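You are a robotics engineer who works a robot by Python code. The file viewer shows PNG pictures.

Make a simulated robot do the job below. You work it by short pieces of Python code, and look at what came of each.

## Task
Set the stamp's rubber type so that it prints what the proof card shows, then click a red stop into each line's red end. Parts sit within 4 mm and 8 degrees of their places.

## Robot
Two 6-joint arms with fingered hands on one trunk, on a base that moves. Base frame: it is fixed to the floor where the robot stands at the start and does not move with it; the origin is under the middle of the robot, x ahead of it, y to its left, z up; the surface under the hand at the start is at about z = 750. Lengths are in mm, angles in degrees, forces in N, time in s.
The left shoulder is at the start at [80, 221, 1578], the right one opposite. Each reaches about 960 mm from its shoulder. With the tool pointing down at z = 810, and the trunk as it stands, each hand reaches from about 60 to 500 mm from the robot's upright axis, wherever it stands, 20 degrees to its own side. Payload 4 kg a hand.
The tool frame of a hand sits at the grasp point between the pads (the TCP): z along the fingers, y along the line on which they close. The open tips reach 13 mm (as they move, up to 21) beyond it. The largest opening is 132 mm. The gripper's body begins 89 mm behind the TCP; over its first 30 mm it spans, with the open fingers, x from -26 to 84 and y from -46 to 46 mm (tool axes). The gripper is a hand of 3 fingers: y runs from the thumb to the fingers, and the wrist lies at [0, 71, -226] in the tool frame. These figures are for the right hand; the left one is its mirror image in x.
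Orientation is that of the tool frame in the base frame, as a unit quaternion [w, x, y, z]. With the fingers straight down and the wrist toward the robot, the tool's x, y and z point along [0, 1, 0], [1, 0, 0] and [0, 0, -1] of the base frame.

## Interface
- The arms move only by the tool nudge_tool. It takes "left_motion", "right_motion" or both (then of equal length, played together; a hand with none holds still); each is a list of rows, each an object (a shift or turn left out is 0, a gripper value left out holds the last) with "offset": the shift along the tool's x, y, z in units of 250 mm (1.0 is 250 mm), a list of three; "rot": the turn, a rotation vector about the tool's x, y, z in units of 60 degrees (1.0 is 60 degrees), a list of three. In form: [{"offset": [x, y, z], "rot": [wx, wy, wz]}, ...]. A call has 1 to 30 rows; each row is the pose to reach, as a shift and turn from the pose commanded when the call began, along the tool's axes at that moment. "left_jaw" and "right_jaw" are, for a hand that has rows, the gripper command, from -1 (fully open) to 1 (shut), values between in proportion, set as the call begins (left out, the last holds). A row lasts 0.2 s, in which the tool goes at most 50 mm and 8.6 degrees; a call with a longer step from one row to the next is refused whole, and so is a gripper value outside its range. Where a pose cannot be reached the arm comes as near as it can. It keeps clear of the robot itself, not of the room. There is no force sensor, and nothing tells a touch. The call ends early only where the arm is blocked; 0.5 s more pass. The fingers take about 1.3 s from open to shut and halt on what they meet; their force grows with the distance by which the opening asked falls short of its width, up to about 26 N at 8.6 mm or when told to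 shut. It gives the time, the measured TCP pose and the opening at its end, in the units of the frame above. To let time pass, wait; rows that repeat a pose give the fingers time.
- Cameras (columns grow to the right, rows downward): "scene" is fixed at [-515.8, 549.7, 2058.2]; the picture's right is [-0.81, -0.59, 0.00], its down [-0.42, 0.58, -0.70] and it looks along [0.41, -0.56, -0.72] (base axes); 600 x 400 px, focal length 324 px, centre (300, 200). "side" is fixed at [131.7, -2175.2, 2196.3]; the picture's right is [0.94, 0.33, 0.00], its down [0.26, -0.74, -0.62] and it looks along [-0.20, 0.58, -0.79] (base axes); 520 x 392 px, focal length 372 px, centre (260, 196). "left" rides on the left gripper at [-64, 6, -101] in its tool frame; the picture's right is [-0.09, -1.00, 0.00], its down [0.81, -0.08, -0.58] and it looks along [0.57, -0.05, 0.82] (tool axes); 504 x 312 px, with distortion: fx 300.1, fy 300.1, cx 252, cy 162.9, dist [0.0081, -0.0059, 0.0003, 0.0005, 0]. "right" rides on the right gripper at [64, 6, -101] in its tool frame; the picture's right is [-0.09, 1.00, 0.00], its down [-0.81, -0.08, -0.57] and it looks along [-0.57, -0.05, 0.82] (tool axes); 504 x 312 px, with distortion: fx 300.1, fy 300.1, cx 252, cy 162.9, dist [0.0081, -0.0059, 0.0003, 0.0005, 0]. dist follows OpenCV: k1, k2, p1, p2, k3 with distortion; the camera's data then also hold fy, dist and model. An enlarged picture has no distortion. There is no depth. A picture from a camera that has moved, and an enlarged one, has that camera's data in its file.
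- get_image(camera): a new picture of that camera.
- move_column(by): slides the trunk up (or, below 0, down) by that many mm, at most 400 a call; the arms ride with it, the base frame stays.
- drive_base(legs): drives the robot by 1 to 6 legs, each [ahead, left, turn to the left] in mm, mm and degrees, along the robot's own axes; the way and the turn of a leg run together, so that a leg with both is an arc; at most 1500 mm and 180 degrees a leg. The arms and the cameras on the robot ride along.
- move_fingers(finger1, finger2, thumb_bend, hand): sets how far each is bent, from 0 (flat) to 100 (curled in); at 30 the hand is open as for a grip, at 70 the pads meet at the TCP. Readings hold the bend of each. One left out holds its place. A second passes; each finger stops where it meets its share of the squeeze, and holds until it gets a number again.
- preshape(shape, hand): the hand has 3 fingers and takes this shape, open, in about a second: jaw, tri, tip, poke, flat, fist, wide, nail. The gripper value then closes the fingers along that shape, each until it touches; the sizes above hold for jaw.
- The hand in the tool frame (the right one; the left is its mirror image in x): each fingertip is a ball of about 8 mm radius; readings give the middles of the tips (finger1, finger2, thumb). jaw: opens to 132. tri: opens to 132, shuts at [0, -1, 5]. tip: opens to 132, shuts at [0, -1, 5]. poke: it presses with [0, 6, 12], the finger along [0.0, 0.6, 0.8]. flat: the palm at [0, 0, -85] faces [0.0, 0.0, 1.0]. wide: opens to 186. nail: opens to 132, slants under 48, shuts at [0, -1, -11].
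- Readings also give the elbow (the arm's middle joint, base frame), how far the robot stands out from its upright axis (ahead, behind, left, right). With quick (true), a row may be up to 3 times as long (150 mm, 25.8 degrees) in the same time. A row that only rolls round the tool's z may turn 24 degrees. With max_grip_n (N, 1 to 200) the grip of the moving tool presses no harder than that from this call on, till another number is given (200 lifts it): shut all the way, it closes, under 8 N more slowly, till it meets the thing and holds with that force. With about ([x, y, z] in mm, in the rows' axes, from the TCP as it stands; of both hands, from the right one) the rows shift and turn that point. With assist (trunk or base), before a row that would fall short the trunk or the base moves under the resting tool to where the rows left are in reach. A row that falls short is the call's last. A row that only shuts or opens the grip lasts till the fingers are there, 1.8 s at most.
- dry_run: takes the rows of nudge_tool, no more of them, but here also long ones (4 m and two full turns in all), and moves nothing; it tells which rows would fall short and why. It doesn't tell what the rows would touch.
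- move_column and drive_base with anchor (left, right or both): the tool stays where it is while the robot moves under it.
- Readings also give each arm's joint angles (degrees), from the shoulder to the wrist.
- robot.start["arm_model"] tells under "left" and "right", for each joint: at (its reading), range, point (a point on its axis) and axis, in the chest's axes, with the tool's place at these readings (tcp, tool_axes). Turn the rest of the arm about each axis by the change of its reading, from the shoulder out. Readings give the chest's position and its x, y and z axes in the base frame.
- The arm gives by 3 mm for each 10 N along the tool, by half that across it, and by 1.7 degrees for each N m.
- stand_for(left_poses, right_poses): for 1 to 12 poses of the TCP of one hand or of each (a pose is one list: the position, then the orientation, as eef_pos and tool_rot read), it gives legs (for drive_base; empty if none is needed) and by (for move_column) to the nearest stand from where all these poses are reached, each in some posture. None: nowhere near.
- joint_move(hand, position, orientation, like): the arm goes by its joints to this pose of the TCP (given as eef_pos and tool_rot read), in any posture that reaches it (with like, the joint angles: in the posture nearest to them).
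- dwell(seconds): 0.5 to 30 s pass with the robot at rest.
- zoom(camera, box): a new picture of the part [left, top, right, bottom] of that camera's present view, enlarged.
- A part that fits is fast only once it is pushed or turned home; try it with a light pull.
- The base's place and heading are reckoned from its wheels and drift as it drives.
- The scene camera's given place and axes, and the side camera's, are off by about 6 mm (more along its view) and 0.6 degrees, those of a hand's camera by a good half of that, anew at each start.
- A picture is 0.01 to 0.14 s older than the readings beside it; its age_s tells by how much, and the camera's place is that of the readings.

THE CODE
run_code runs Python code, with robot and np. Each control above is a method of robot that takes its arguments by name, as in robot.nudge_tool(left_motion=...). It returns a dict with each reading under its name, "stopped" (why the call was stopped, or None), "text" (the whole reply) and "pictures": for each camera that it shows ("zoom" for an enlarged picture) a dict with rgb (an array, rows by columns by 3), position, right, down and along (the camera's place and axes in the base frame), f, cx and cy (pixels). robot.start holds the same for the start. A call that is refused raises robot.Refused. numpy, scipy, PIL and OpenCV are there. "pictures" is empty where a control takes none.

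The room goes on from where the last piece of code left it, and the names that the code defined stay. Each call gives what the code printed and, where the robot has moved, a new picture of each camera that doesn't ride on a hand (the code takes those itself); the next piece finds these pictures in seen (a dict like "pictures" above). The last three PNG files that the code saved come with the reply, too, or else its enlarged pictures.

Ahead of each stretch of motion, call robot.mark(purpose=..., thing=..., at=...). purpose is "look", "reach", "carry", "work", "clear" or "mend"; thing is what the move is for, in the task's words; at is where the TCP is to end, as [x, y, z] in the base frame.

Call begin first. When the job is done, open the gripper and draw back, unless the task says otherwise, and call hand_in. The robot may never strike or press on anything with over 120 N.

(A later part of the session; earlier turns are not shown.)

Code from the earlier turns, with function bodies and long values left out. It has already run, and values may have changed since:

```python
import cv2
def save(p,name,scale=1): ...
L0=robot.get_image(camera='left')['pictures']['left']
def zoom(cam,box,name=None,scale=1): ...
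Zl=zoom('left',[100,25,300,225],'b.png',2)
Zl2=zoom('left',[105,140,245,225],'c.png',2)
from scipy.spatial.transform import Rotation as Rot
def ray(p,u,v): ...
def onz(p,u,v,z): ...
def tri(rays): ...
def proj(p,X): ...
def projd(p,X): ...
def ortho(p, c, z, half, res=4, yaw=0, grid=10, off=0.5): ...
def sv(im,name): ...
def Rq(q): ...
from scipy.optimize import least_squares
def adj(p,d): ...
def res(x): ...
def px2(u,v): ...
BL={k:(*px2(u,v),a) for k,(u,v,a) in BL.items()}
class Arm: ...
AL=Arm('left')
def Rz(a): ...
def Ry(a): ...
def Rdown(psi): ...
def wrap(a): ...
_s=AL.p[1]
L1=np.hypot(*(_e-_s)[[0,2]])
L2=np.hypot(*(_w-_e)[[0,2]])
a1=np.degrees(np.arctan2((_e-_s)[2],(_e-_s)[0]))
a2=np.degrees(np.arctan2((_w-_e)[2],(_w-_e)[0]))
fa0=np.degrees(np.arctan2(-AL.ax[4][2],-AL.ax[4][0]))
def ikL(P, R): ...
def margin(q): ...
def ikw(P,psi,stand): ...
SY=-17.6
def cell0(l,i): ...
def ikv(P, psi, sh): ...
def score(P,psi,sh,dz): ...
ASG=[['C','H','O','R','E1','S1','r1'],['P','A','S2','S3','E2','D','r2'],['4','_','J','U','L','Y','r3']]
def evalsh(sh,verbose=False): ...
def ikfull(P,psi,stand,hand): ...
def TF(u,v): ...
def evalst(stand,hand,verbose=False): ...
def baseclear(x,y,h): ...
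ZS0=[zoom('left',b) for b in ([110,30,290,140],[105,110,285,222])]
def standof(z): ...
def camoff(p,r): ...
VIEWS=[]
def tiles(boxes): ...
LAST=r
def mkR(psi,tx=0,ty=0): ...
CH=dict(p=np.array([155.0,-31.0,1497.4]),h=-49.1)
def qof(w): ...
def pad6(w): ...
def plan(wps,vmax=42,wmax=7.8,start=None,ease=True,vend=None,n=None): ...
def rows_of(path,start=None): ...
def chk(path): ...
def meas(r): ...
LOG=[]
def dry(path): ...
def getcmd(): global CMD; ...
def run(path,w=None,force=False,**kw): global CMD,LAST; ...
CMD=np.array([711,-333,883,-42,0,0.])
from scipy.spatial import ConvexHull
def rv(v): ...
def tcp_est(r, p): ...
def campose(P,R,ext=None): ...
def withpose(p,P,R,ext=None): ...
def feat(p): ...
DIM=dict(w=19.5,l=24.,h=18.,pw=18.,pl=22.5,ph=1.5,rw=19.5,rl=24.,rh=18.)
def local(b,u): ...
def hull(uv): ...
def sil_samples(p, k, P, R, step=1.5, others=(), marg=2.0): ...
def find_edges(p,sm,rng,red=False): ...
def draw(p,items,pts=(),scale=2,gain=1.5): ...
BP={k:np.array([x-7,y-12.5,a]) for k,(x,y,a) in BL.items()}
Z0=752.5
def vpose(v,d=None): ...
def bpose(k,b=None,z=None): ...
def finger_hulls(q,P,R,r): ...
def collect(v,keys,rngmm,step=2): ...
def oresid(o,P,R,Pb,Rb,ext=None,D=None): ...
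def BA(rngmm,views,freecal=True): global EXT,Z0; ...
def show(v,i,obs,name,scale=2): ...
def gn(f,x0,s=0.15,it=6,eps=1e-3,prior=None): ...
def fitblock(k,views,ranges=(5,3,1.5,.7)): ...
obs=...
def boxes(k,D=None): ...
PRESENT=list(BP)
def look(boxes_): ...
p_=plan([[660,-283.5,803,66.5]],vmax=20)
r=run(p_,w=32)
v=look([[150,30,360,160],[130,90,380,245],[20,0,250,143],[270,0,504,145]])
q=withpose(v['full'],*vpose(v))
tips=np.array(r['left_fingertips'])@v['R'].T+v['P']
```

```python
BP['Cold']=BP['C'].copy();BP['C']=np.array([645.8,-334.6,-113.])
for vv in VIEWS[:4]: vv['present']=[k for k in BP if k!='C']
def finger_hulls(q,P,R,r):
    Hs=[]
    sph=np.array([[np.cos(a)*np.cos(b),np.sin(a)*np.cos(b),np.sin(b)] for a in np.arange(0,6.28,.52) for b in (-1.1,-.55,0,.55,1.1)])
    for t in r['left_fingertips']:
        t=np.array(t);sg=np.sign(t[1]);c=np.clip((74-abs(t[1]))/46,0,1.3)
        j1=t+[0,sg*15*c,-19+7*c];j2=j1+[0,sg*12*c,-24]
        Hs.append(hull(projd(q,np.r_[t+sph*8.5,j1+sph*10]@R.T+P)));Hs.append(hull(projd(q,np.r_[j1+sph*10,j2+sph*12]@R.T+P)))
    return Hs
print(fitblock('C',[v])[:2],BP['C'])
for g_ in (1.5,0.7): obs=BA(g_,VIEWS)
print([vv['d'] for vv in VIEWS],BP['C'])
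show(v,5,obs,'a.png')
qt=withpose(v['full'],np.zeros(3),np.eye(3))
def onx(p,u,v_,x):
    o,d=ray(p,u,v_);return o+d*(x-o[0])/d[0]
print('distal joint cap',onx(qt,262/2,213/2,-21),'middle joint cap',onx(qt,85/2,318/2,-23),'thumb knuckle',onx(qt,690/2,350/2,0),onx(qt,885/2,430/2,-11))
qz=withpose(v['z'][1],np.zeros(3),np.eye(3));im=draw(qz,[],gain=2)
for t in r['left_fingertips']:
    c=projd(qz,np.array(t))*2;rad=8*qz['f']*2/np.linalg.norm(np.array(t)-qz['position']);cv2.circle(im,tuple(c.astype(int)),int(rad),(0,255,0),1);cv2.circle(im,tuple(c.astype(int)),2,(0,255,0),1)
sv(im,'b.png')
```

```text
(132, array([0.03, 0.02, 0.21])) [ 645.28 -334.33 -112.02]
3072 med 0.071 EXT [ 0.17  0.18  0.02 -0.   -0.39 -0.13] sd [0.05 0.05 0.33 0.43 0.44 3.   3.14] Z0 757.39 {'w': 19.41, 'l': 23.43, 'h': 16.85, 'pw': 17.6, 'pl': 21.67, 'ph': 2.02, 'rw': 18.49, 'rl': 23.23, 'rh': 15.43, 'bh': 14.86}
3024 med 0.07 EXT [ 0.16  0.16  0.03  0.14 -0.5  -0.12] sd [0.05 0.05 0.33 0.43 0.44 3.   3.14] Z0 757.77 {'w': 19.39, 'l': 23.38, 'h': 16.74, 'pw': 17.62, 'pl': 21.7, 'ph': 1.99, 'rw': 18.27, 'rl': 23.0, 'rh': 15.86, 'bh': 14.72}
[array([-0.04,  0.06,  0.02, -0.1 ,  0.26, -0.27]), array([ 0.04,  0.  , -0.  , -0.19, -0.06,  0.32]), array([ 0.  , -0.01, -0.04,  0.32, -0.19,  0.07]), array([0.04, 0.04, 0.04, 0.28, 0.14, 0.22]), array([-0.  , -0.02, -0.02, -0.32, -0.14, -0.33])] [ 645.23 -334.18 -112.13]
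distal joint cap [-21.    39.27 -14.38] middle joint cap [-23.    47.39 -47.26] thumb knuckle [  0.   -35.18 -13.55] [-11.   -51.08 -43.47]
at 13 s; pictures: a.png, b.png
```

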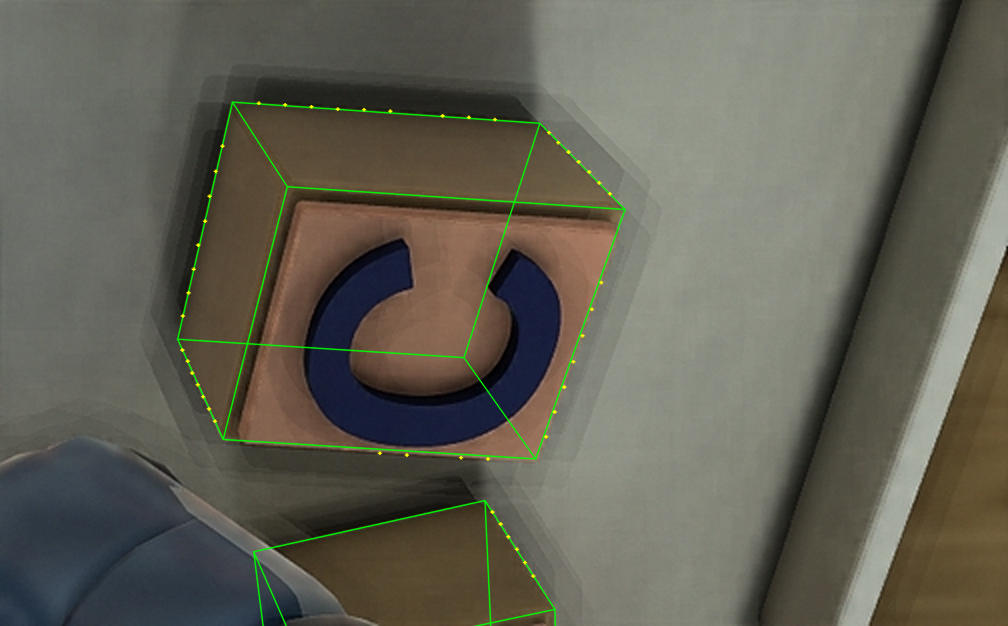

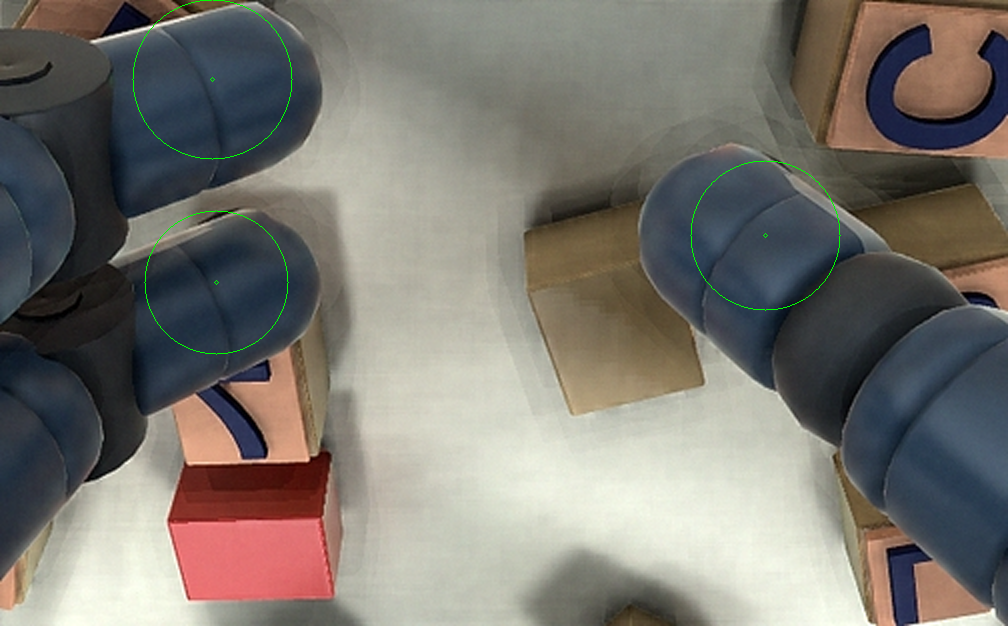

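```python
qq=[withpose(vv['full'],*vpose(vv)) for vv in VIEWS]
FL,e=tri([ray(qq[0],665/2,367/2),ray(qq[1],697/2,461/2),ray(qq[2],653/2,475/2)]);print(FL,e)
zw=FL[2]
q31=withpose(VIEWS[3]['z'][1],*vpose(VIEWS[3]));q34=withpose(VIEWS[3]['z'][4],*vpose(VIEWS[3]));q35=withpose(VIEWS[3]['z'][5],*vpose(VIEWS[3]))
FR=onz(q31,951/2,66/2,zw);NL=onz(q34,80/2,551/2,zw);NR=onz(q35,724/2,606/2,zw);print(FR,NL,NR)
print([np.linalg.norm(a-b) for a,b in ((FL,FR),(NL,NR),(FL,NL),(FR,NR))])
print('right wall seen now',onz(qq[4],972/2,0,zw),onz(qq[4],838/2,380/2,zw))
TRAY=np.array([FL,FR,NR,NL])[:,:2]
def capsules(w):
    # centre lines of the three end links in the tool frame, for an opening w
    out=[]
    for x,sg,y0,sl in ((-12.2,1,7.7,40),(12.2,1,7.7,40),(0,-1,9.2,31)):
        a=np.array([x,sg*(w/2+y0),4.8]);d=np.array([0,sg*np.sin(np.radians(sl)),-np.cos(np.radians(sl))])
        out.append(a+np.arange(0,24,1.5)[:,None]*d)
    return out
def boxdist(X,P,R,b):
    L=(X-P)@R;d=np.stack([np.abs(L[:,0])-b[0],np.abs(L[:,1])-b[1],np.abs(L[:,2]-(b[2]+b[3])/2)-(b[3]-b[2])/2],1)
    return (np.linalg.norm(np.maximum(d,0),axis=1)+np.minimum(d.max(1),0)).min()
def top(k): return boxes(k)[0][3]
def graspz(k,depth=2.7): return Z0+top(k)-depth+4.8
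def clear(k,psi,w,present,dy=0,depth=2.7):
    R=Rdown(psi);P=np.r_[BP[k][:2],graspz(k,depth)]+R@[0,dy,0];out=[]
    for c in capsules(w):
        X=c@R.T+P;best=(99,'')
        for kk in present:
            if kk==k: continue
            for b in boxes(kk)+([] if kk[0] in 'r_' else [(9,7,0,20.2)]): best=min(best,(round(boxdist(X,*bpose(kk),b)-8.4,1),kk))
        for i in range(4):
            a,b=TRAY[i],TRAY[(i+1)%4];d=b-a;Rw=Rz(np.degrees(np.arctan2(d[1],d[0])));ctr=(a+b)/2;ctr=ctr+1.5*(TRAY.mean(0)-ctr)/np.linalg.norm(TRAY.mean(0)-ctr)
            best=min(best,(round(boxdist(X,np.r_[ctr,750],Rw,(np.linalg.norm(d)/2,1.5,0,zw-750))-8.4,1),'wall'))
        out.append((float(best[0]),best[1]))
    return out
pres=list(PRESENT)
for k in [k for l in ASG for k in l[:6]]+['r1','r2','r3']:
    print(k,BP[k],[(round(wrap(BP[k][2]+f)),min(clear(k,BP[k][2]+f,31,pres))) for f in (0,180)]);pres.remove(k)
```

```text
[ 761.15 -135.19  766.71] [0.4, 0.4, 0.8]
[ 688.43 -392.91  766.71] [455.48 -47.62 766.71] [ 381.55 -305.18  766.71]
[np.float64(267.78963440408904), np.float64(267.9609649770977), np.float64(317.9634395818752), np.float64(319.1716453203756)]
right wall seen now [ 674.17 -389.02  766.71] [ 576.54 -362.67  766.71]
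C [ 645.23 -334.18 -112.13] [(-112, (3.5, 'S1')), (68, (7.4, '_'))]
H [ 684.44 -338.23  -58.35] [(-58, (-0.0, 'wall')), (122, (-3.3, 'wall'))]
O [ 531.94 -273.37   38.4 ] [(38, (10.5, 'P')), (-142, (11.5, 'A'))]
R [ 487.58 -236.28  152.79] [(153, (2.0, 'r3')), (-27, (7.4, 'r3'))]
E1 [ 657.59 -129.84  -83.09] [(-83, (-3.3, 'wall')), (97, (-2.6, 'wall'))]
S1 [ 606.57 -331.45   -2.99] [(-3, (-1.9, 'L')), (177, (-2.2, 'L'))]
P [ 544.38 -213.36   79.7 ] [(80, (2.2, 'F')), (-100, (8.1, 'F'))]
A [ 470.3  -288.15  -94.34] [(-94, (4.6, 'wall')), (86, (5.9, 'wall'))]
S2 [ 605.84 -142.56   75.76] [(76, (-1.5, 'J')), (-104, (-8.5, 'J'))]
S3 [ 465.44 -153.62    6.5 ] [(7, (5.5, 'wall')), (-173, (2.4, 'wall'))]
E2 [ 413.03 -291.04 -118.39] [(-118, (-3.3, 'wall')), (62, (-3.0, 'wall'))]
D [ 564.63 -121.67  -60.85] [(-61, (12.1, 'F')), (119, (5.2, 'r2'))]
4 [478.49 -92.8   41.02] [(41, (1.1, 'wall')), (-139, (1.7, 'wall'))]
_ [ 617.91 -289.09   -0.58] [(-1, (20.8, '7')), (179, (11.0, 'L'))]
J [ 612.24 -182.38  145.5 ] [(146, (20.8, '7')), (-34, (9.4, '7'))]
U [ 698.95 -206.75  168.39] [(168, (5.2, 'wall')), (-12, (5.2, 'wall'))]
L [ 560.87 -323.97  177.37] [(177, (3.7, 'wall')), (-3, (13.9, 'wall'))]
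Y [ 677.88 -243.44  122.  ] [(122, (5.1, '7')), (-58, (13.3, 'wall'))]
r1 [ 594.55 -223.1    72.61] [(73, (11.1, '7')), (-107, (6.3, '7'))]
r2 [ 519.01 -118.07   16.14] [(16, (15.7, 'wall')), (-164, (16.9, 'F'))]
r3 [ 435.35 -227.75    1.92] [(2, (-2.7, 'wall')), (-178, (-3.9, 'wall'))]
at 13 s; pictures: none, as the robot has not moved
```

```python
del BP['Cold']
for vv in VIEWS[:4]: vv['present']=[k for k in BP if k!='C']
def vstate(v):
    P,R=vpose(v);psi=np.degrees(np.arctan2(R[1,1],R[0,1]));return np.r_[P,v['cmd'][3]+wrap(psi-v['cmd'][3])]
def tocmd(v,target):
    t=pad6(target);t[:4]+=v['cmd'][:4]-vstate(v);return t
def grasp_pose(k,psi_near,dy=0,depth=2.7):
    a=BP[k][2];psi=psi_near+(a-psi_near+90)%180-90
    return np.r_[np.r_[BP[k][:2],graspz(k,depth)]+Rdown(psi)@[0,0.5+dy,0],psi]
G=tocmd(v,grasp_pose('C',67));print(G)
robot.mark(purpose='reach',thing='letter C in the tray',at=list(G[:3]))
p_=plan([G+[0,0,20,0,0,0],G],vmax=16);print(chk(p_));print(p_[:,:3])
r=run(p_)
v=look([[150,60,360,190],[100,30,420,229]]);VIEWS.append(v)
print(r['left_fingertips'],fitblock('C',[v],(2,1,.6))[:2],BP['C'])
def inhand(k,v):
    P,R=vpose(v);Pb,Rb=bpose(k);return R.T@(Pb+[0,0,top(k)]-P),wrap(BP[k][2]-vstate(v)[3])
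print(inhand('C',v))
show(v,0,collect(v,['C'],.6),'a.png')
```

```text
[ 646.84 -333.78  776.42   67.88    0.      0.  ]
n=7 margins q1 100 q4 55 q5 122 q6 46 q7 72  maxstep 3
[[ 658.39 -289.67  802.97]
 [ 655.16 -301.99  802.66]
 [ 651.62 -315.53  801.79]
 [ 648.11 -328.92  799.64]
 [ 646.84 -333.78  789.56]
 [ 646.84 -333.78  780.8 ]
 [ 646.84 -333.78  776.42]]
t=14.6 cmd [ 646.84 -333.78  776.42   67.88    0.      0.  ] err [-0.14  1.08  0.08 -0.02 -0.32  0.18] w 32.2 chest z 1498.0 
[[-11.7, 24.1, 5.7], [12.1, 23.9, 5.0], [0.5, -24.8, 4.1]] (80, array([0.03, 0.03, 0.2 ])) [ 645.58 -334.86 -112.2 ]
(array([-0.07, -2.05,  1.96]), np.float64(179.96403920450416))
at 15 s; pictures: scene, side, a.png
```

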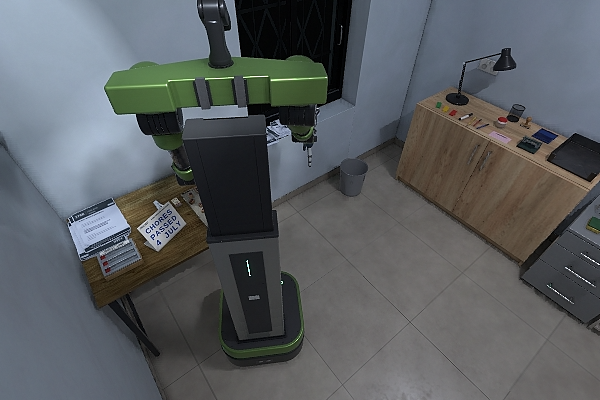

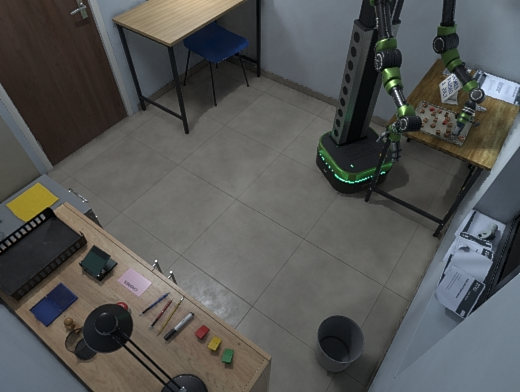

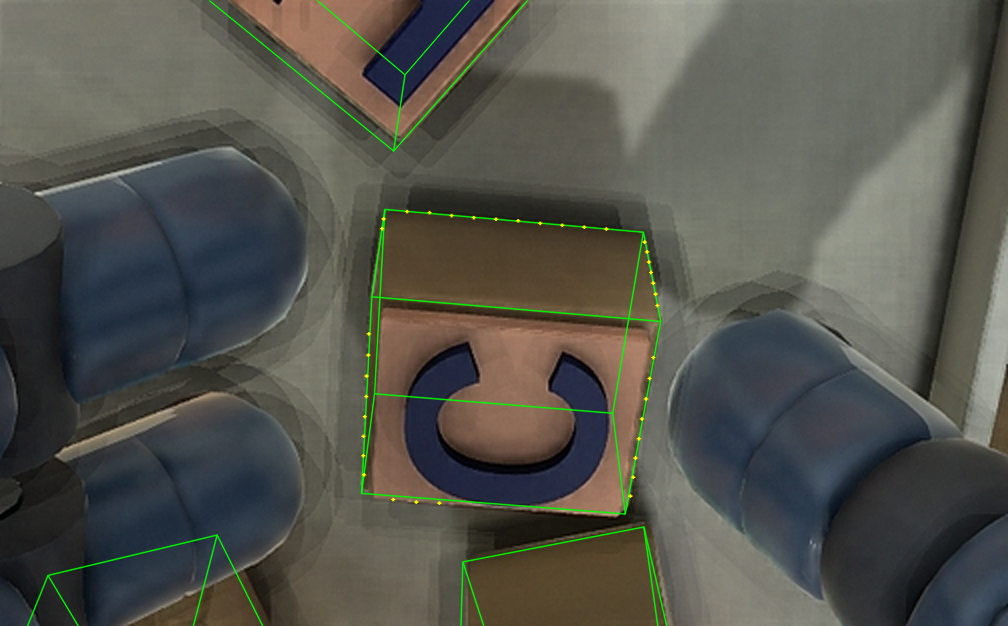

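```python
r=run(CMD[None],w=0,max_grip_n=8,force=True)
print(r['left_fingertips'],r['left_bend'])
v=look([[170,75,340,181]])
print(fitblock('C',[v],(3,1.5,.6))[:2],BP['C'],inhand('C',v))
show(v,0,collect(v,['C'],.6),'a.png')
```

```text
t=16.0 cmd [ 646.84 -333.78  776.42   67.88    0.      0.  ] err [-0.44  1.18 -0.12 -0.02 -0.32  0.18] w 22.1 chest z 1498.0 
[[-12.0, 19.2, 4.1], [12.1, 19.4, 5.1], [-0.3, -16.6, 2.8]] [63.0, 63.0, 64.0]
(16, array([0.06, 0.06, 0.47])) [ 646.45 -332.17 -112.81] (array([-0.2 ,  0.74,  1.82]), np.float64(179.36160233154152))
at 16 s; pictures: scene, side, a.png
```

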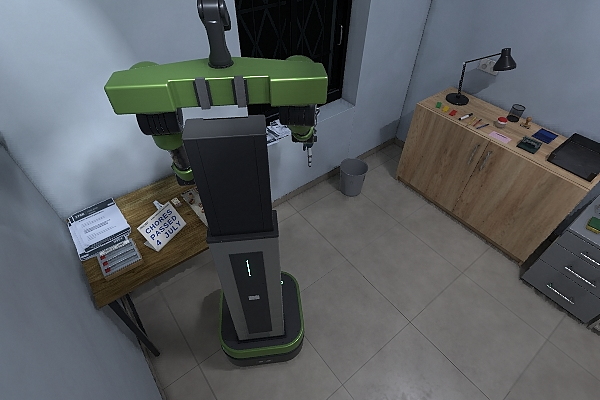

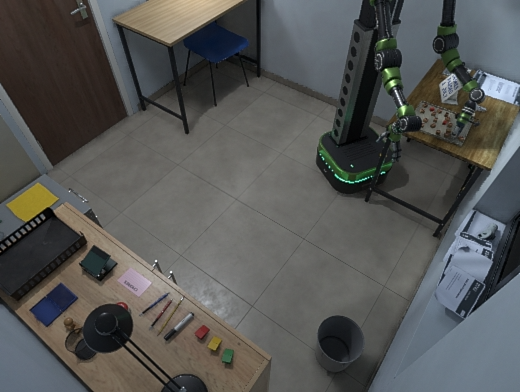

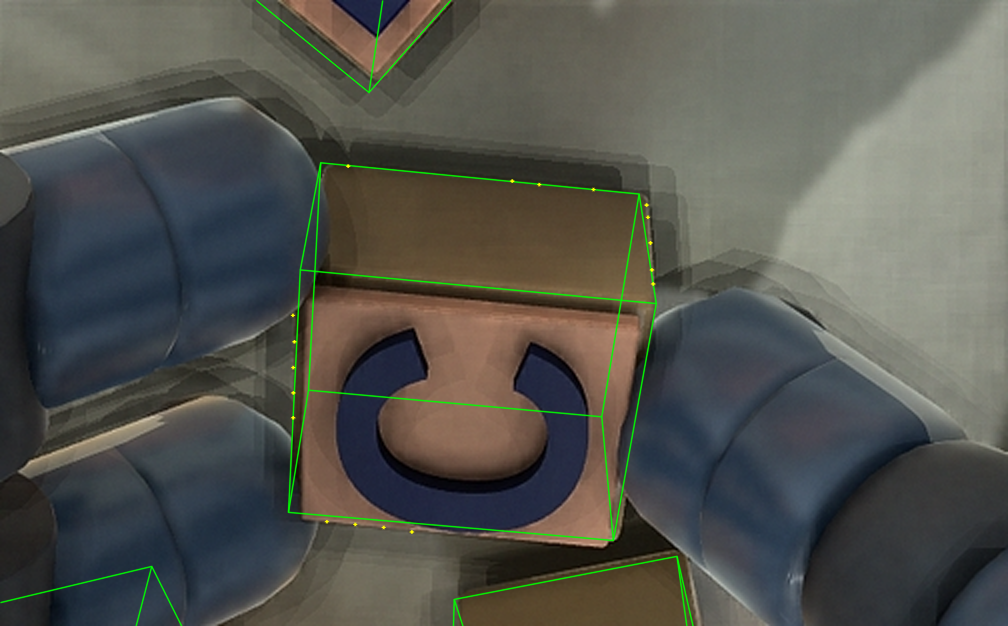

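```python
zz=zoom('left',[205,92,305,170]);v['z'].append(zz)
qt=withpose(v['z'][0],np.zeros(3),np.eye(3))
# block frame: x = long axis along tool y, z up; near side = tool -x
Rb0=np.array([[0,1,0],[1,0,0],[0,0,-1.]])
pl,pw,hh=DIM['pl']/2,DIM['pw']/2,DIM['h']+DIM['ph']
Xo=np.array([[pl,-pw,hh],[-pl,-pw,hh],[pl,pw,hh],[-pl,pw,hh],[11.7,-9.7,0],[-11.7,-9.7,0]])
uv=np.array([(309,287),(642,316),(302,517),(609,548),(326,165),(649,195)])/2
x,r_,sd=gn(lambda x:(proj(qt,(Xo-[0,0,16.7])@(rv(x[3:])@Rb0).T+x[:3])-uv).ravel(),[0,0,2,0,0,0],s=2,prior=[5]*3+[20]*3);print(x,r_,sd)
sv(draw(zz,[],gain=2),'a.png')
```

```text
[-1.    0.69  1.28  2.63  2.74 -0.65] [-0.74 -0.15  0.65  0.83 -0.8   0.04  0.75 -1.39  1.08  0.24 -0.85  0.08] [0.51 0.14 0.88 0.91 0.92 0.7 ]
at 16 s; pictures: a.png
```

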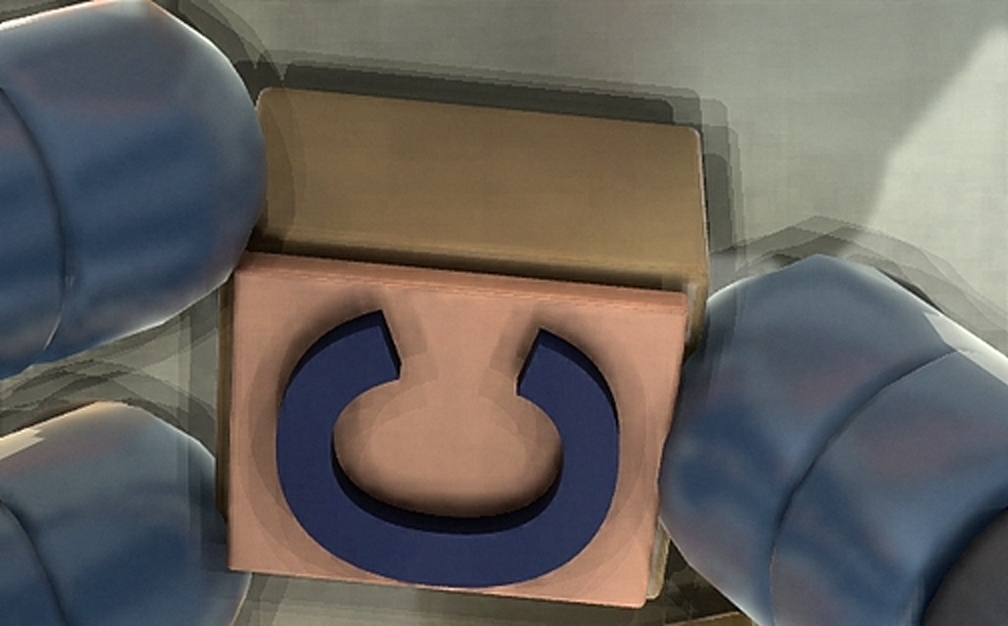

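```python
# old frame -> present frame
ks=[k for k in BL if k not in('C','_','r1','r2','r3','E1')]
A_=np.array([BL[k][:2] for k in ks]);B_=np.array([BP[k][:2] for k in ks])
a_=A_-A_.mean(0);b_=B_-B_.mean(0);th=np.degrees(np.arctan2((a_[:,0]*b_[:,1]-a_[:,1]*b_[:,0]).sum(),(a_*b_).sum()));Rt=Rz(th)[:2,:2];tt=B_.mean(0)-Rt@A_.mean(0)
print(th,tt,np.abs(A_@Rt.T+tt-B_).max())
def o2n(X): X=np.array(X,float);X[...,:2]=X[...,:2]@Rt.T+tt;return X
print('stamp',o2n([654,335.]),SY+th)
CARD=o2n([[558,202,750],[634,211,886],[656,13,886],[581,5,750],[680,216,750],[702,18,750.]])
CEQ=ConvexHull(CARD).equations
WALLN=(Rz(-15+th)@[0,1,0]);WALLD=WALLN@o2n([*TF(500,668),0])
ST=np.array([*o2n([654,335.]),789.5,SY+th])
HS=np.array([[0,0,8,17],[12,22,2,11],[-12,22,2,11],[0,-22,2,11],[12,38,-15,13],[-12,38,-15,13],[0,-34,-15,13],[12,46,-47,16],[-12,46,-47,16],[0,-48,-45,16],[0,30,-80,26],[0,-28,-80,18],[0,0,-120,46],[-64,6,-101,22],[-45,6,-112,16],[0,35,-170,52],[0,71,-226,75.]])
def RofW(W):
    ps=np.radians(W[:,3]);c,s_=np.cos(ps),np.sin(ps);R=np.zeros((len(W),3,3));R[:,0,0]=-s_;R[:,1,0]=c;R[:,0,1]=c;R[:,1,1]=s_;R[:,2,2]=-1
    return R@Rot.from_rotvec(np.radians(np.c_[W[:,4:6],np.zeros(len(W))])).as_matrix()
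def ikW(W,chz=None):
    Rb=Rz(CH['h']);c0=CH['p'].copy()
    if chz: c0[2]=chz
    R=Rb.T@RofW(W);d=(W[:,:3]-c0)@Rb+R@AL.wt-_s
    q1=np.arctan2(d[:,1],d[:,0]);r=np.hypot(d[:,0],d[:,1]);D=np.hypot(r,d[:,2])
    c=np.clip((D*D-L1*L1-L2*L2)/(2*L1*L2),-1,1);e=np.arccos(c);b1=np.arctan2(d[:,2],r)-np.arctan2(L2*np.sin(e),L1+L2*c);fa=b1+e+np.radians(fa0-a2)
    F=np.stack([np.cos(fa)*np.cos(q1),np.cos(fa)*np.sin(q1),np.sin(fa)],1);Y=np.stack([-np.sin(q1),np.cos(q1),0*q1],1)
    f=R@(AL.T0[:3,:3].T@-AL.ax[6]);f/=np.linalg.norm(f,axis=1)[:,None];n=np.cross(F,f);n/=np.linalg.norm(n,axis=1)[:,None];tx=R[:,:,0]
    q6=-np.degrees(np.arccos((F*f).sum(1)));q5=-np.degrees(np.arctan2((np.cross(Y,n)*F).sum(1),(Y*n).sum(1)));q7=-np.degrees(np.arctan2((np.cross(n,tx)*f).sum(1),(n*tx).sum(1)))
    return np.stack([np.degrees(q1),AL.at[1]+np.degrees(b1)-a1,AL.at[3]+np.degrees(e)-(a2-a1),q5,q6,q7,L1+L2-D],1)
def clearW(W):
    X=np.einsum('nij,kj->nki',RofW(W),HS[:,:3])+W[:,None,:3]
    dc=((X@CEQ[:,:3].T+CEQ[:,3]).max(2)-HS[:,3]).min(1);dw=(WALLD-X@WALLN-HS[:,3]).min(1)
    return dc,dw
def floorz(W): return 806+24*np.clip((W[:,1]-60)/110,0,1)
def pen(W):
    q=ikW(W);dc,dw=clearW(W);h=lambda x:np.maximum(x,0)
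    return np.stack([h(np.abs(q[:,0])-104),h(-q[:,4]-111.5),h(q[:,4]+14),h(np.abs(q[:,5])-166)/2,h(np.abs(q[:,3])-158)/2,h(12-q[:,6])/2,h(q[:,2]-138),h(22-dc)/4,h(25-dw)/4,h(floorz(W)-W[:,2])/2],1)
SCL=np.array([45,45,45,8,8,8.])
def optpath(A,B,via=(),N=22,lift=10,land=10):
    A=pad6(A);B=pad6(B);pts=np.array([A]+[pad6(x) for x in via]+[B]);t=np.r_[0,np.cumsum(np.linalg.norm(np.diff(pts/SCL,axis=0),axis=1))]
    X=np.stack([np.interp(np.linspace(0,t[-1],N+2),t,pts[:,j]) for j in range(6)],1)[1:-1]
    A0=A-[0,0,lift,0,0,0];B0=B-[0,0,land,0,0,0]
    M=N+4;D2=np.diff(np.eye(M),2,axis=0)*2.0;D1=np.diff(np.eye(M),axis=0)*.55
    Lm=np.vstack([np.kron(D2,np.eye(6)),np.kron(D1,np.eye(6)),np.kron(np.eye(M),np.diag([0,0,0,0,.12,.12]))])
    def full(x): return np.r_[A0/SCL,A/SCL,x,B/SCL,B0/SCL]
    def f(x): return np.r_[Lm@full(x),pen(x.reshape(-1,6)*SCL).ravel()*.7]
    def J(x):
        W=x.reshape(-1,6)*SCL;p0=pen(W);K=p0.shape[1];Jp=np.zeros((N,K,N,6));i=np.arange(N)
        for j in range(6):
            d=np.zeros(6);d[j]=SCL[j]*2e-3;Jp[i,:,i,j]=(pen(W+d)-p0)/2e-3*.7
        return np.vstack([Lm[:,12:-12],Jp.reshape(N*K,N*6)])
    s_=least_squares(f,(X/SCL).ravel(),J,max_nfev=80);return s_.x.reshape(-1,6)*SCL,s_.cost
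def report(path):
    q=ikW(path);dc,dw=clearW(path)
    return 'n=%d q1 %.0f..%.0f q5 %.0f q6 %.1f..%.0f q7 %.0f slack %.0f step %.0f card %.0f wall %.0f zmax %.0f tilt %.0f'%(len(path),q[:,0].min(),q[:,0].max(),np.abs(q[:,3]).max(),q[:,4].min(),q[:,4].max(),np.abs(q[:,5]).max(),q[:,6].min(),np.abs(np.diff(q[:,:6],axis=0)).max(),dc.min(),dw.min(),path[:,2].max(),np.hypot(path[:,4],path[:,5]).max())
def cellxy(l,i,du=0,dv=0): return ST[:2]+Rz(ST[3])[:2,:2]@[35.5-42*l+du,-60+20*i+dv]
print(ikW(CMD[None]),LAST['left_joint angles'])
A=CMD+[0,0,28,0,0,0];Bq=np.r_[cellxy(0,0,0,8),845,ST[3]+180,0,0]
for via in ([[520,60,835,125]],[[650,0,935,120],[655,200,935,150]]):
    X,c=optpath(A,Bq,via);p_=plan([A,*X,Bq]);print(c,report(p_));print(p_.round())
```

```text
-1.4069224636113429 [-0.26  1.23] 1.3755128850610276
stamp [661.77 320.07] -19.006922463611346
[[  1.95  14.45  57.21  42.16 -60.21  97.14  54.98]] [1.9, 13.7, 0.0, 58.8, 41.7, -60.7, 97.7]
6.497520938988595 n=19 q1 2..94 q5 41 q6 -87.8..-63 q7 124 slack 69 step 12 card 9 wall 142 zmax 944 tilt 2
[[ 647. -334.  795.   68.    0.    0.]
 [ 644. -313.  823.   71.   -0.    0.]
 [ 640. -275.  841.   78.   -0.    0.]
 [ 636. -236.  855.   84.   -0.    0.]
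 [ 632. -196.  867.   91.   -0.    0.]
 [ 629. -155.  878.   98.   -1.    0.]
 [ 626. -115.  888.  104.   -1.    0.]
 [ 623.  -74.  898.  111.   -1.    0.]
 [ 621.  -33.  906.  117.   -1.    1.]
 [ 621.    8.  914.  124.   -2.    1.]
 [ 620.   49.  922.  130.   -2.    1.]
 [ 618.   90.  931.  136.   -2.    1.]
 [ 613.  131.  939.  142.   -1.    0.]
 [ 610.  172.  944.  149.   -1.    0.]
 [ 624.  209.  936.  154.    0.   -0.]
 [ 642.  235.  909.  158.    0.   -0.]
 [ 665.  249.  880.  160.   -0.   -0.]
 [ 675.  256.  857.  161.   -0.   -0.]
 [ 678.  259.  845.  161.    0.    0.]]
4.314768529674147 n=20 q1 2..92 q5 41 q6 -92.6..-63 q7 122 slack 69 step 11 card 18 wall 142 zmax 989 tilt 0
[[ 647. -334.  795.   68.    0.    0.]
 [ 648. -315.  824.   71.    0.    0.]
 [ 650. -280.  846.   76.    0.    0.]
 [ 652. -244.  865.   81.    0.    0.]
 [ 654. -207.  883.   86.    0.    0.]
 [ 655. -170.  901.   92.    0.    0.]
 [ 655. -133.  918.   98.    0.    0.]
 [ 654.  -96.  935.  103.    0.    0.]
 [ 653.  -58.  951.  109.    0.    0.]
 [ 652.  -19.  965.  115.    0.    0.]
 [ 654.   20.  976.  121.    0.    0.]
 [ 655.   60.  984.  128.    0.    0.]
 [ 655.  101.  989.  134.   -0.   -0.]
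 [ 654.  142.  987.  141.    0.   -0.]
 [ 654.  181.  975.  148.    0.   -0.]
 [ 658.  213.  950.  153.    0.   -0.]
 [ 668.  234.  917.  157.    0.   -0.]
 [ 673.  249.  882.  159.    0.   -0.]
 [ 676.  256.  857.  160.    0.   -0.]
 [ 678.  259.  845.  161.   -0.   -0.]]
at 16 s; pictures: none, as the robot has not moved
```

```python
CEQ=np.unique(np.round(ConvexHull(CARD).equations,5),axis=0)
ex=[]
dirs=[[0,0,1],[0,.7,.7],[0,-.7,.7],[-.5,0,.87],[.5,0,.87],[-.7,.7,.3],[-.6,-.7,.3],[-.4,.6,.7],[-.4,-.6,.7],[.4,.6,.7],[.7,.7,.2],[.7,-.7,.2]]
for d in dirs:
    d=np.array(d)/np.linalg.norm(d);ex.append([*d,-(CARD@d).max()])
CEQ=np.r_[CEQ,ex]
def pen(W):
    q=ikW(W);dc,dw=clearW(W);h=lambda x:np.maximum(x,0)
    return np.stack([h(np.abs(q[:,0])-104.5),h(-q[:,4]-111),h(q[:,4]+14),h(np.abs(q[:,5])-166)/2,h(np.abs(q[:,3])-158)/2,h(12-q[:,6])/2,h(q[:,2]-138),h(24-dc)/2,h(25-dw)/2,h(floorz(W)-W[:,2])/2],1)
def best(A,B,vias,**kw):
    out=[]
    for via in vias:
        X,c=optpath(A,B,via,**kw);out.append((c,X))
    out.sort(key=lambda o:o[0]);print('costs',[round(o[0],1) for o in out]);return out[0][1]
def stdvias(A,B):
    lo,hi=(A,B) if A[1]<B[1] else (B,A);m=lambda t:lo[3]+t*(hi[3]-lo[3])
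    vs=[[[520,-30,830,m(.5)],[515,180,835,m(.8)]],[[650,-10,935,m(.55)],[650,200,935,m(.85)]]]
    return vs if A[1]<B[1] else [x[::-1] for x in vs]
X=best(A,Bq,stdvias(A,Bq));p_=plan([A,*X,Bq]);print(report(p_));print(p_.round()[::2])
assert clearW(p_)[0].min()>14
robot.mark(purpose='carry',thing='letter C to the first line',at=[*cellxy(0,0),803])
PRESENT.remove('C')
r=run(p_)
v=look([[170,75,340,181],[120,0,400,174],[0,0,252,156],[252,0,504,156],[126,130,378,286]]);save(v['full'],'a.png',2)
sv(draw(v['z'][1],[]),'b.png')
```

```text
costs [np.float64(3.2), np.float64(3.6)]
n=19 q1 2..92 q5 41 q6 -86.5..-63 q7 120 slack 69 step 11 card 23 wall 142 zmax 943 tilt 0
[[ 647. -334.  795.   68.    0.    0.]
 [ 649. -280.  843.   76.   -0.   -0.]
 [ 653. -206.  875.   87.   -0.   -0.]
 [ 656. -130.  902.   99.   -0.   -0.]
 [ 660.  -52.  925.  110.   -0.   -0.]
 [ 664.   27.  940.  122.   -0.   -0.]
 [ 670.  107.  943.  134.   -0.   -0.]
 [ 678.  186.  928.  146.   -0.    0.]
 [ 681.  246.  880.  157.   -0.    0.]
 [ 678.  259.  845.  161.   -0.   -0.]]
t=20.3 cmd [678.4  259.34 845.   160.99  -0.    -0.  ] err [-1.    0.86 -0.7  -0.05 -0.04  0.25] w 19.5 chest z 1497.3
at 20 s; pictures: scene, side, a.png, b.png
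```

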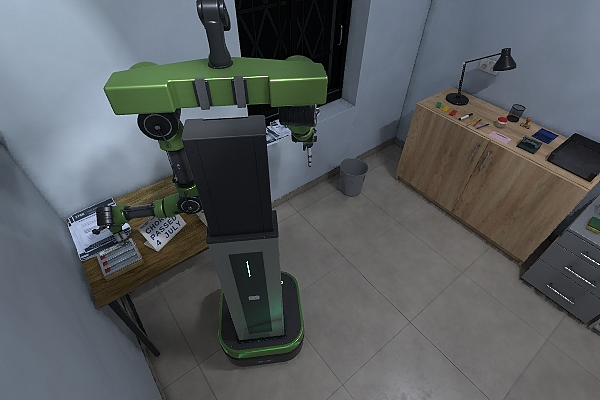

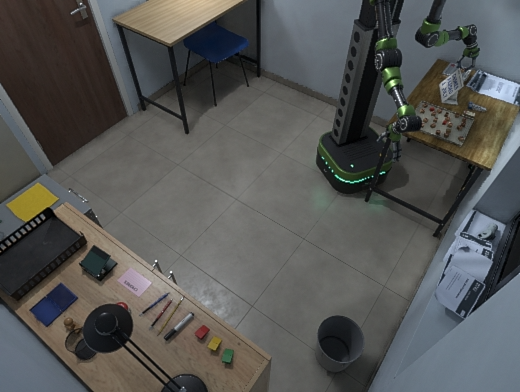

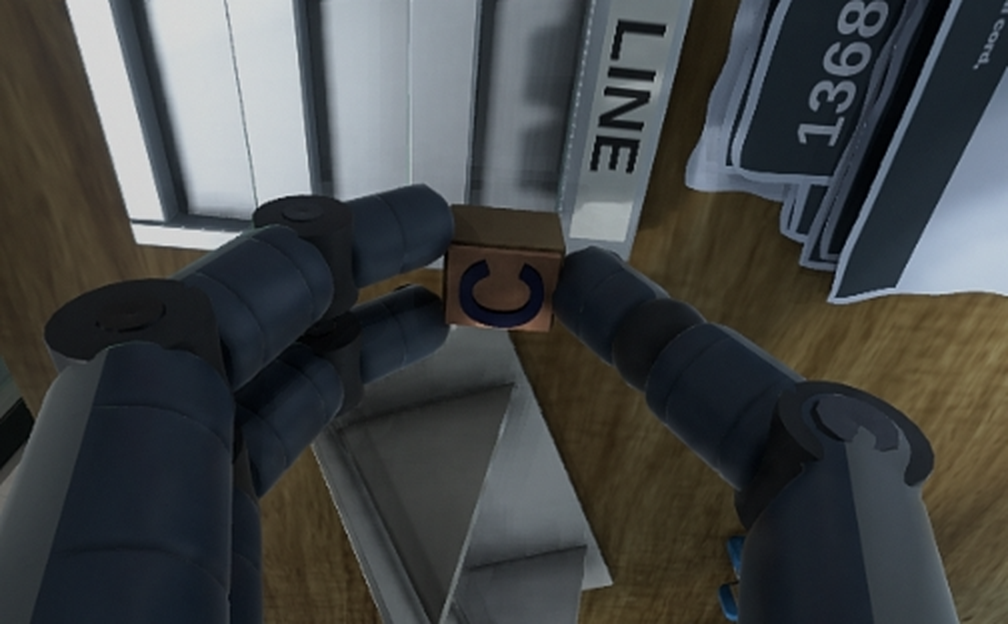

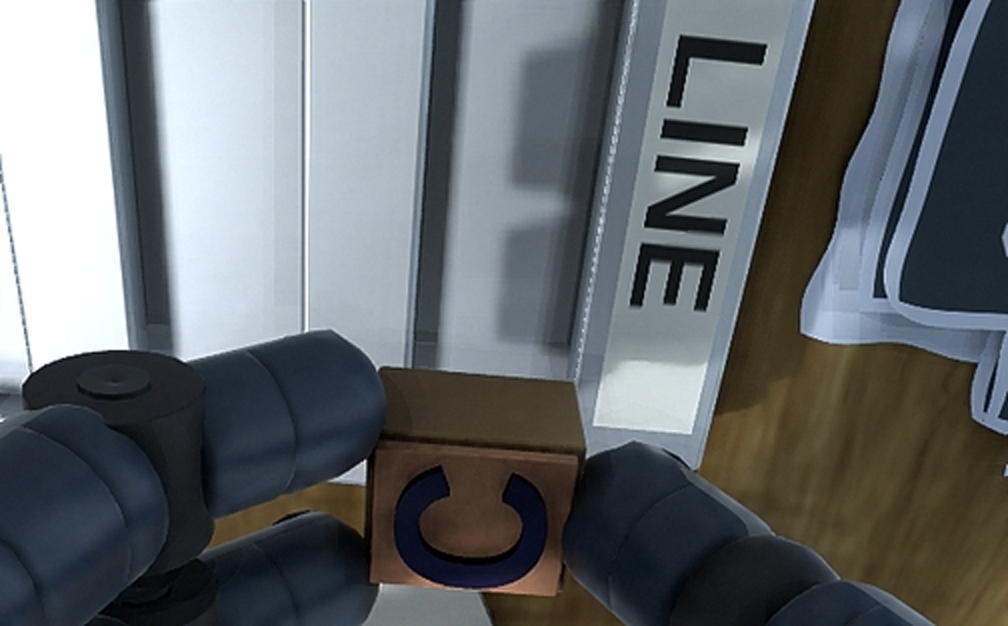

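```python
print(r['left_fingertips'],r['left_bend'])
SV=[v]
v['z']+=tiles([[180,0,350,106],[40,0,230,125],[270,20,380,140]])
q=[withpose(p,*vpose(v)) for p in v['z']]
def mosaic(qs,c,z,half,res,yaw,grid=10):
    acc=None
    for p in sorted(qs,key=lambda p:p['f']):
        im=ortho(p,c,z,half,res,yaw,0);m=ortho({**p,'rgb':np.full_like(p['rgb'],255)},c,z,half,res,yaw,0)[...,0]>250
        m=cv2.erode(m.astype(np.uint8),np.ones((5,5)))>0
        if acc is None: acc=im
        else: acc[m]=im[m]
    hx,hy=half
    if grid:
        for g in np.arange(-(hx//grid)*grid,hx+1,grid):
            r_=int((hx-g)*res); cv2.line(acc,(0,r_),(8,r_),(255,0,0),1); cv2.putText(acc,'%d'%g,(9,r_+4),0,0.4,(255,0,0),1)
        for g in np.arange(-(hy//grid)*grid,hy+1,grid):
            r_=int((hy-g)*res); cv2.line(acc,(r_,0),(r_,8),(255,0,0),1); cv2.putText(acc,'%d'%g,(r_-8,20),0,0.4,(255,0,0),1)
    return acc
sv(mosaic(q,ST[:2],790,(80,90),6,ST[3]),'a.png')
v0=dict(r=robot.start,full=L0,z=[ZS0[0],ZS0[1],Zl,Zl2],d=np.zeros(6));v0['P'],v0['R']=tcp_est(robot.start,L0)
q0=[withpose(p,*vpose(v0)) for p in v0['z']]
sv(np.clip(mosaic(q0,(654,335),790,(80,90),6,-17.6)*1.7,0,255).astype(np.uint8),'b.png')
```

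```text
[[-12.4, 17.4, 5.7], [12.0, 17.9, 4.4], [0.1, -18.7, 4.2]] [64.0, 64.0, 65.0]
at 20 s; pictures: a.png, b.png
```

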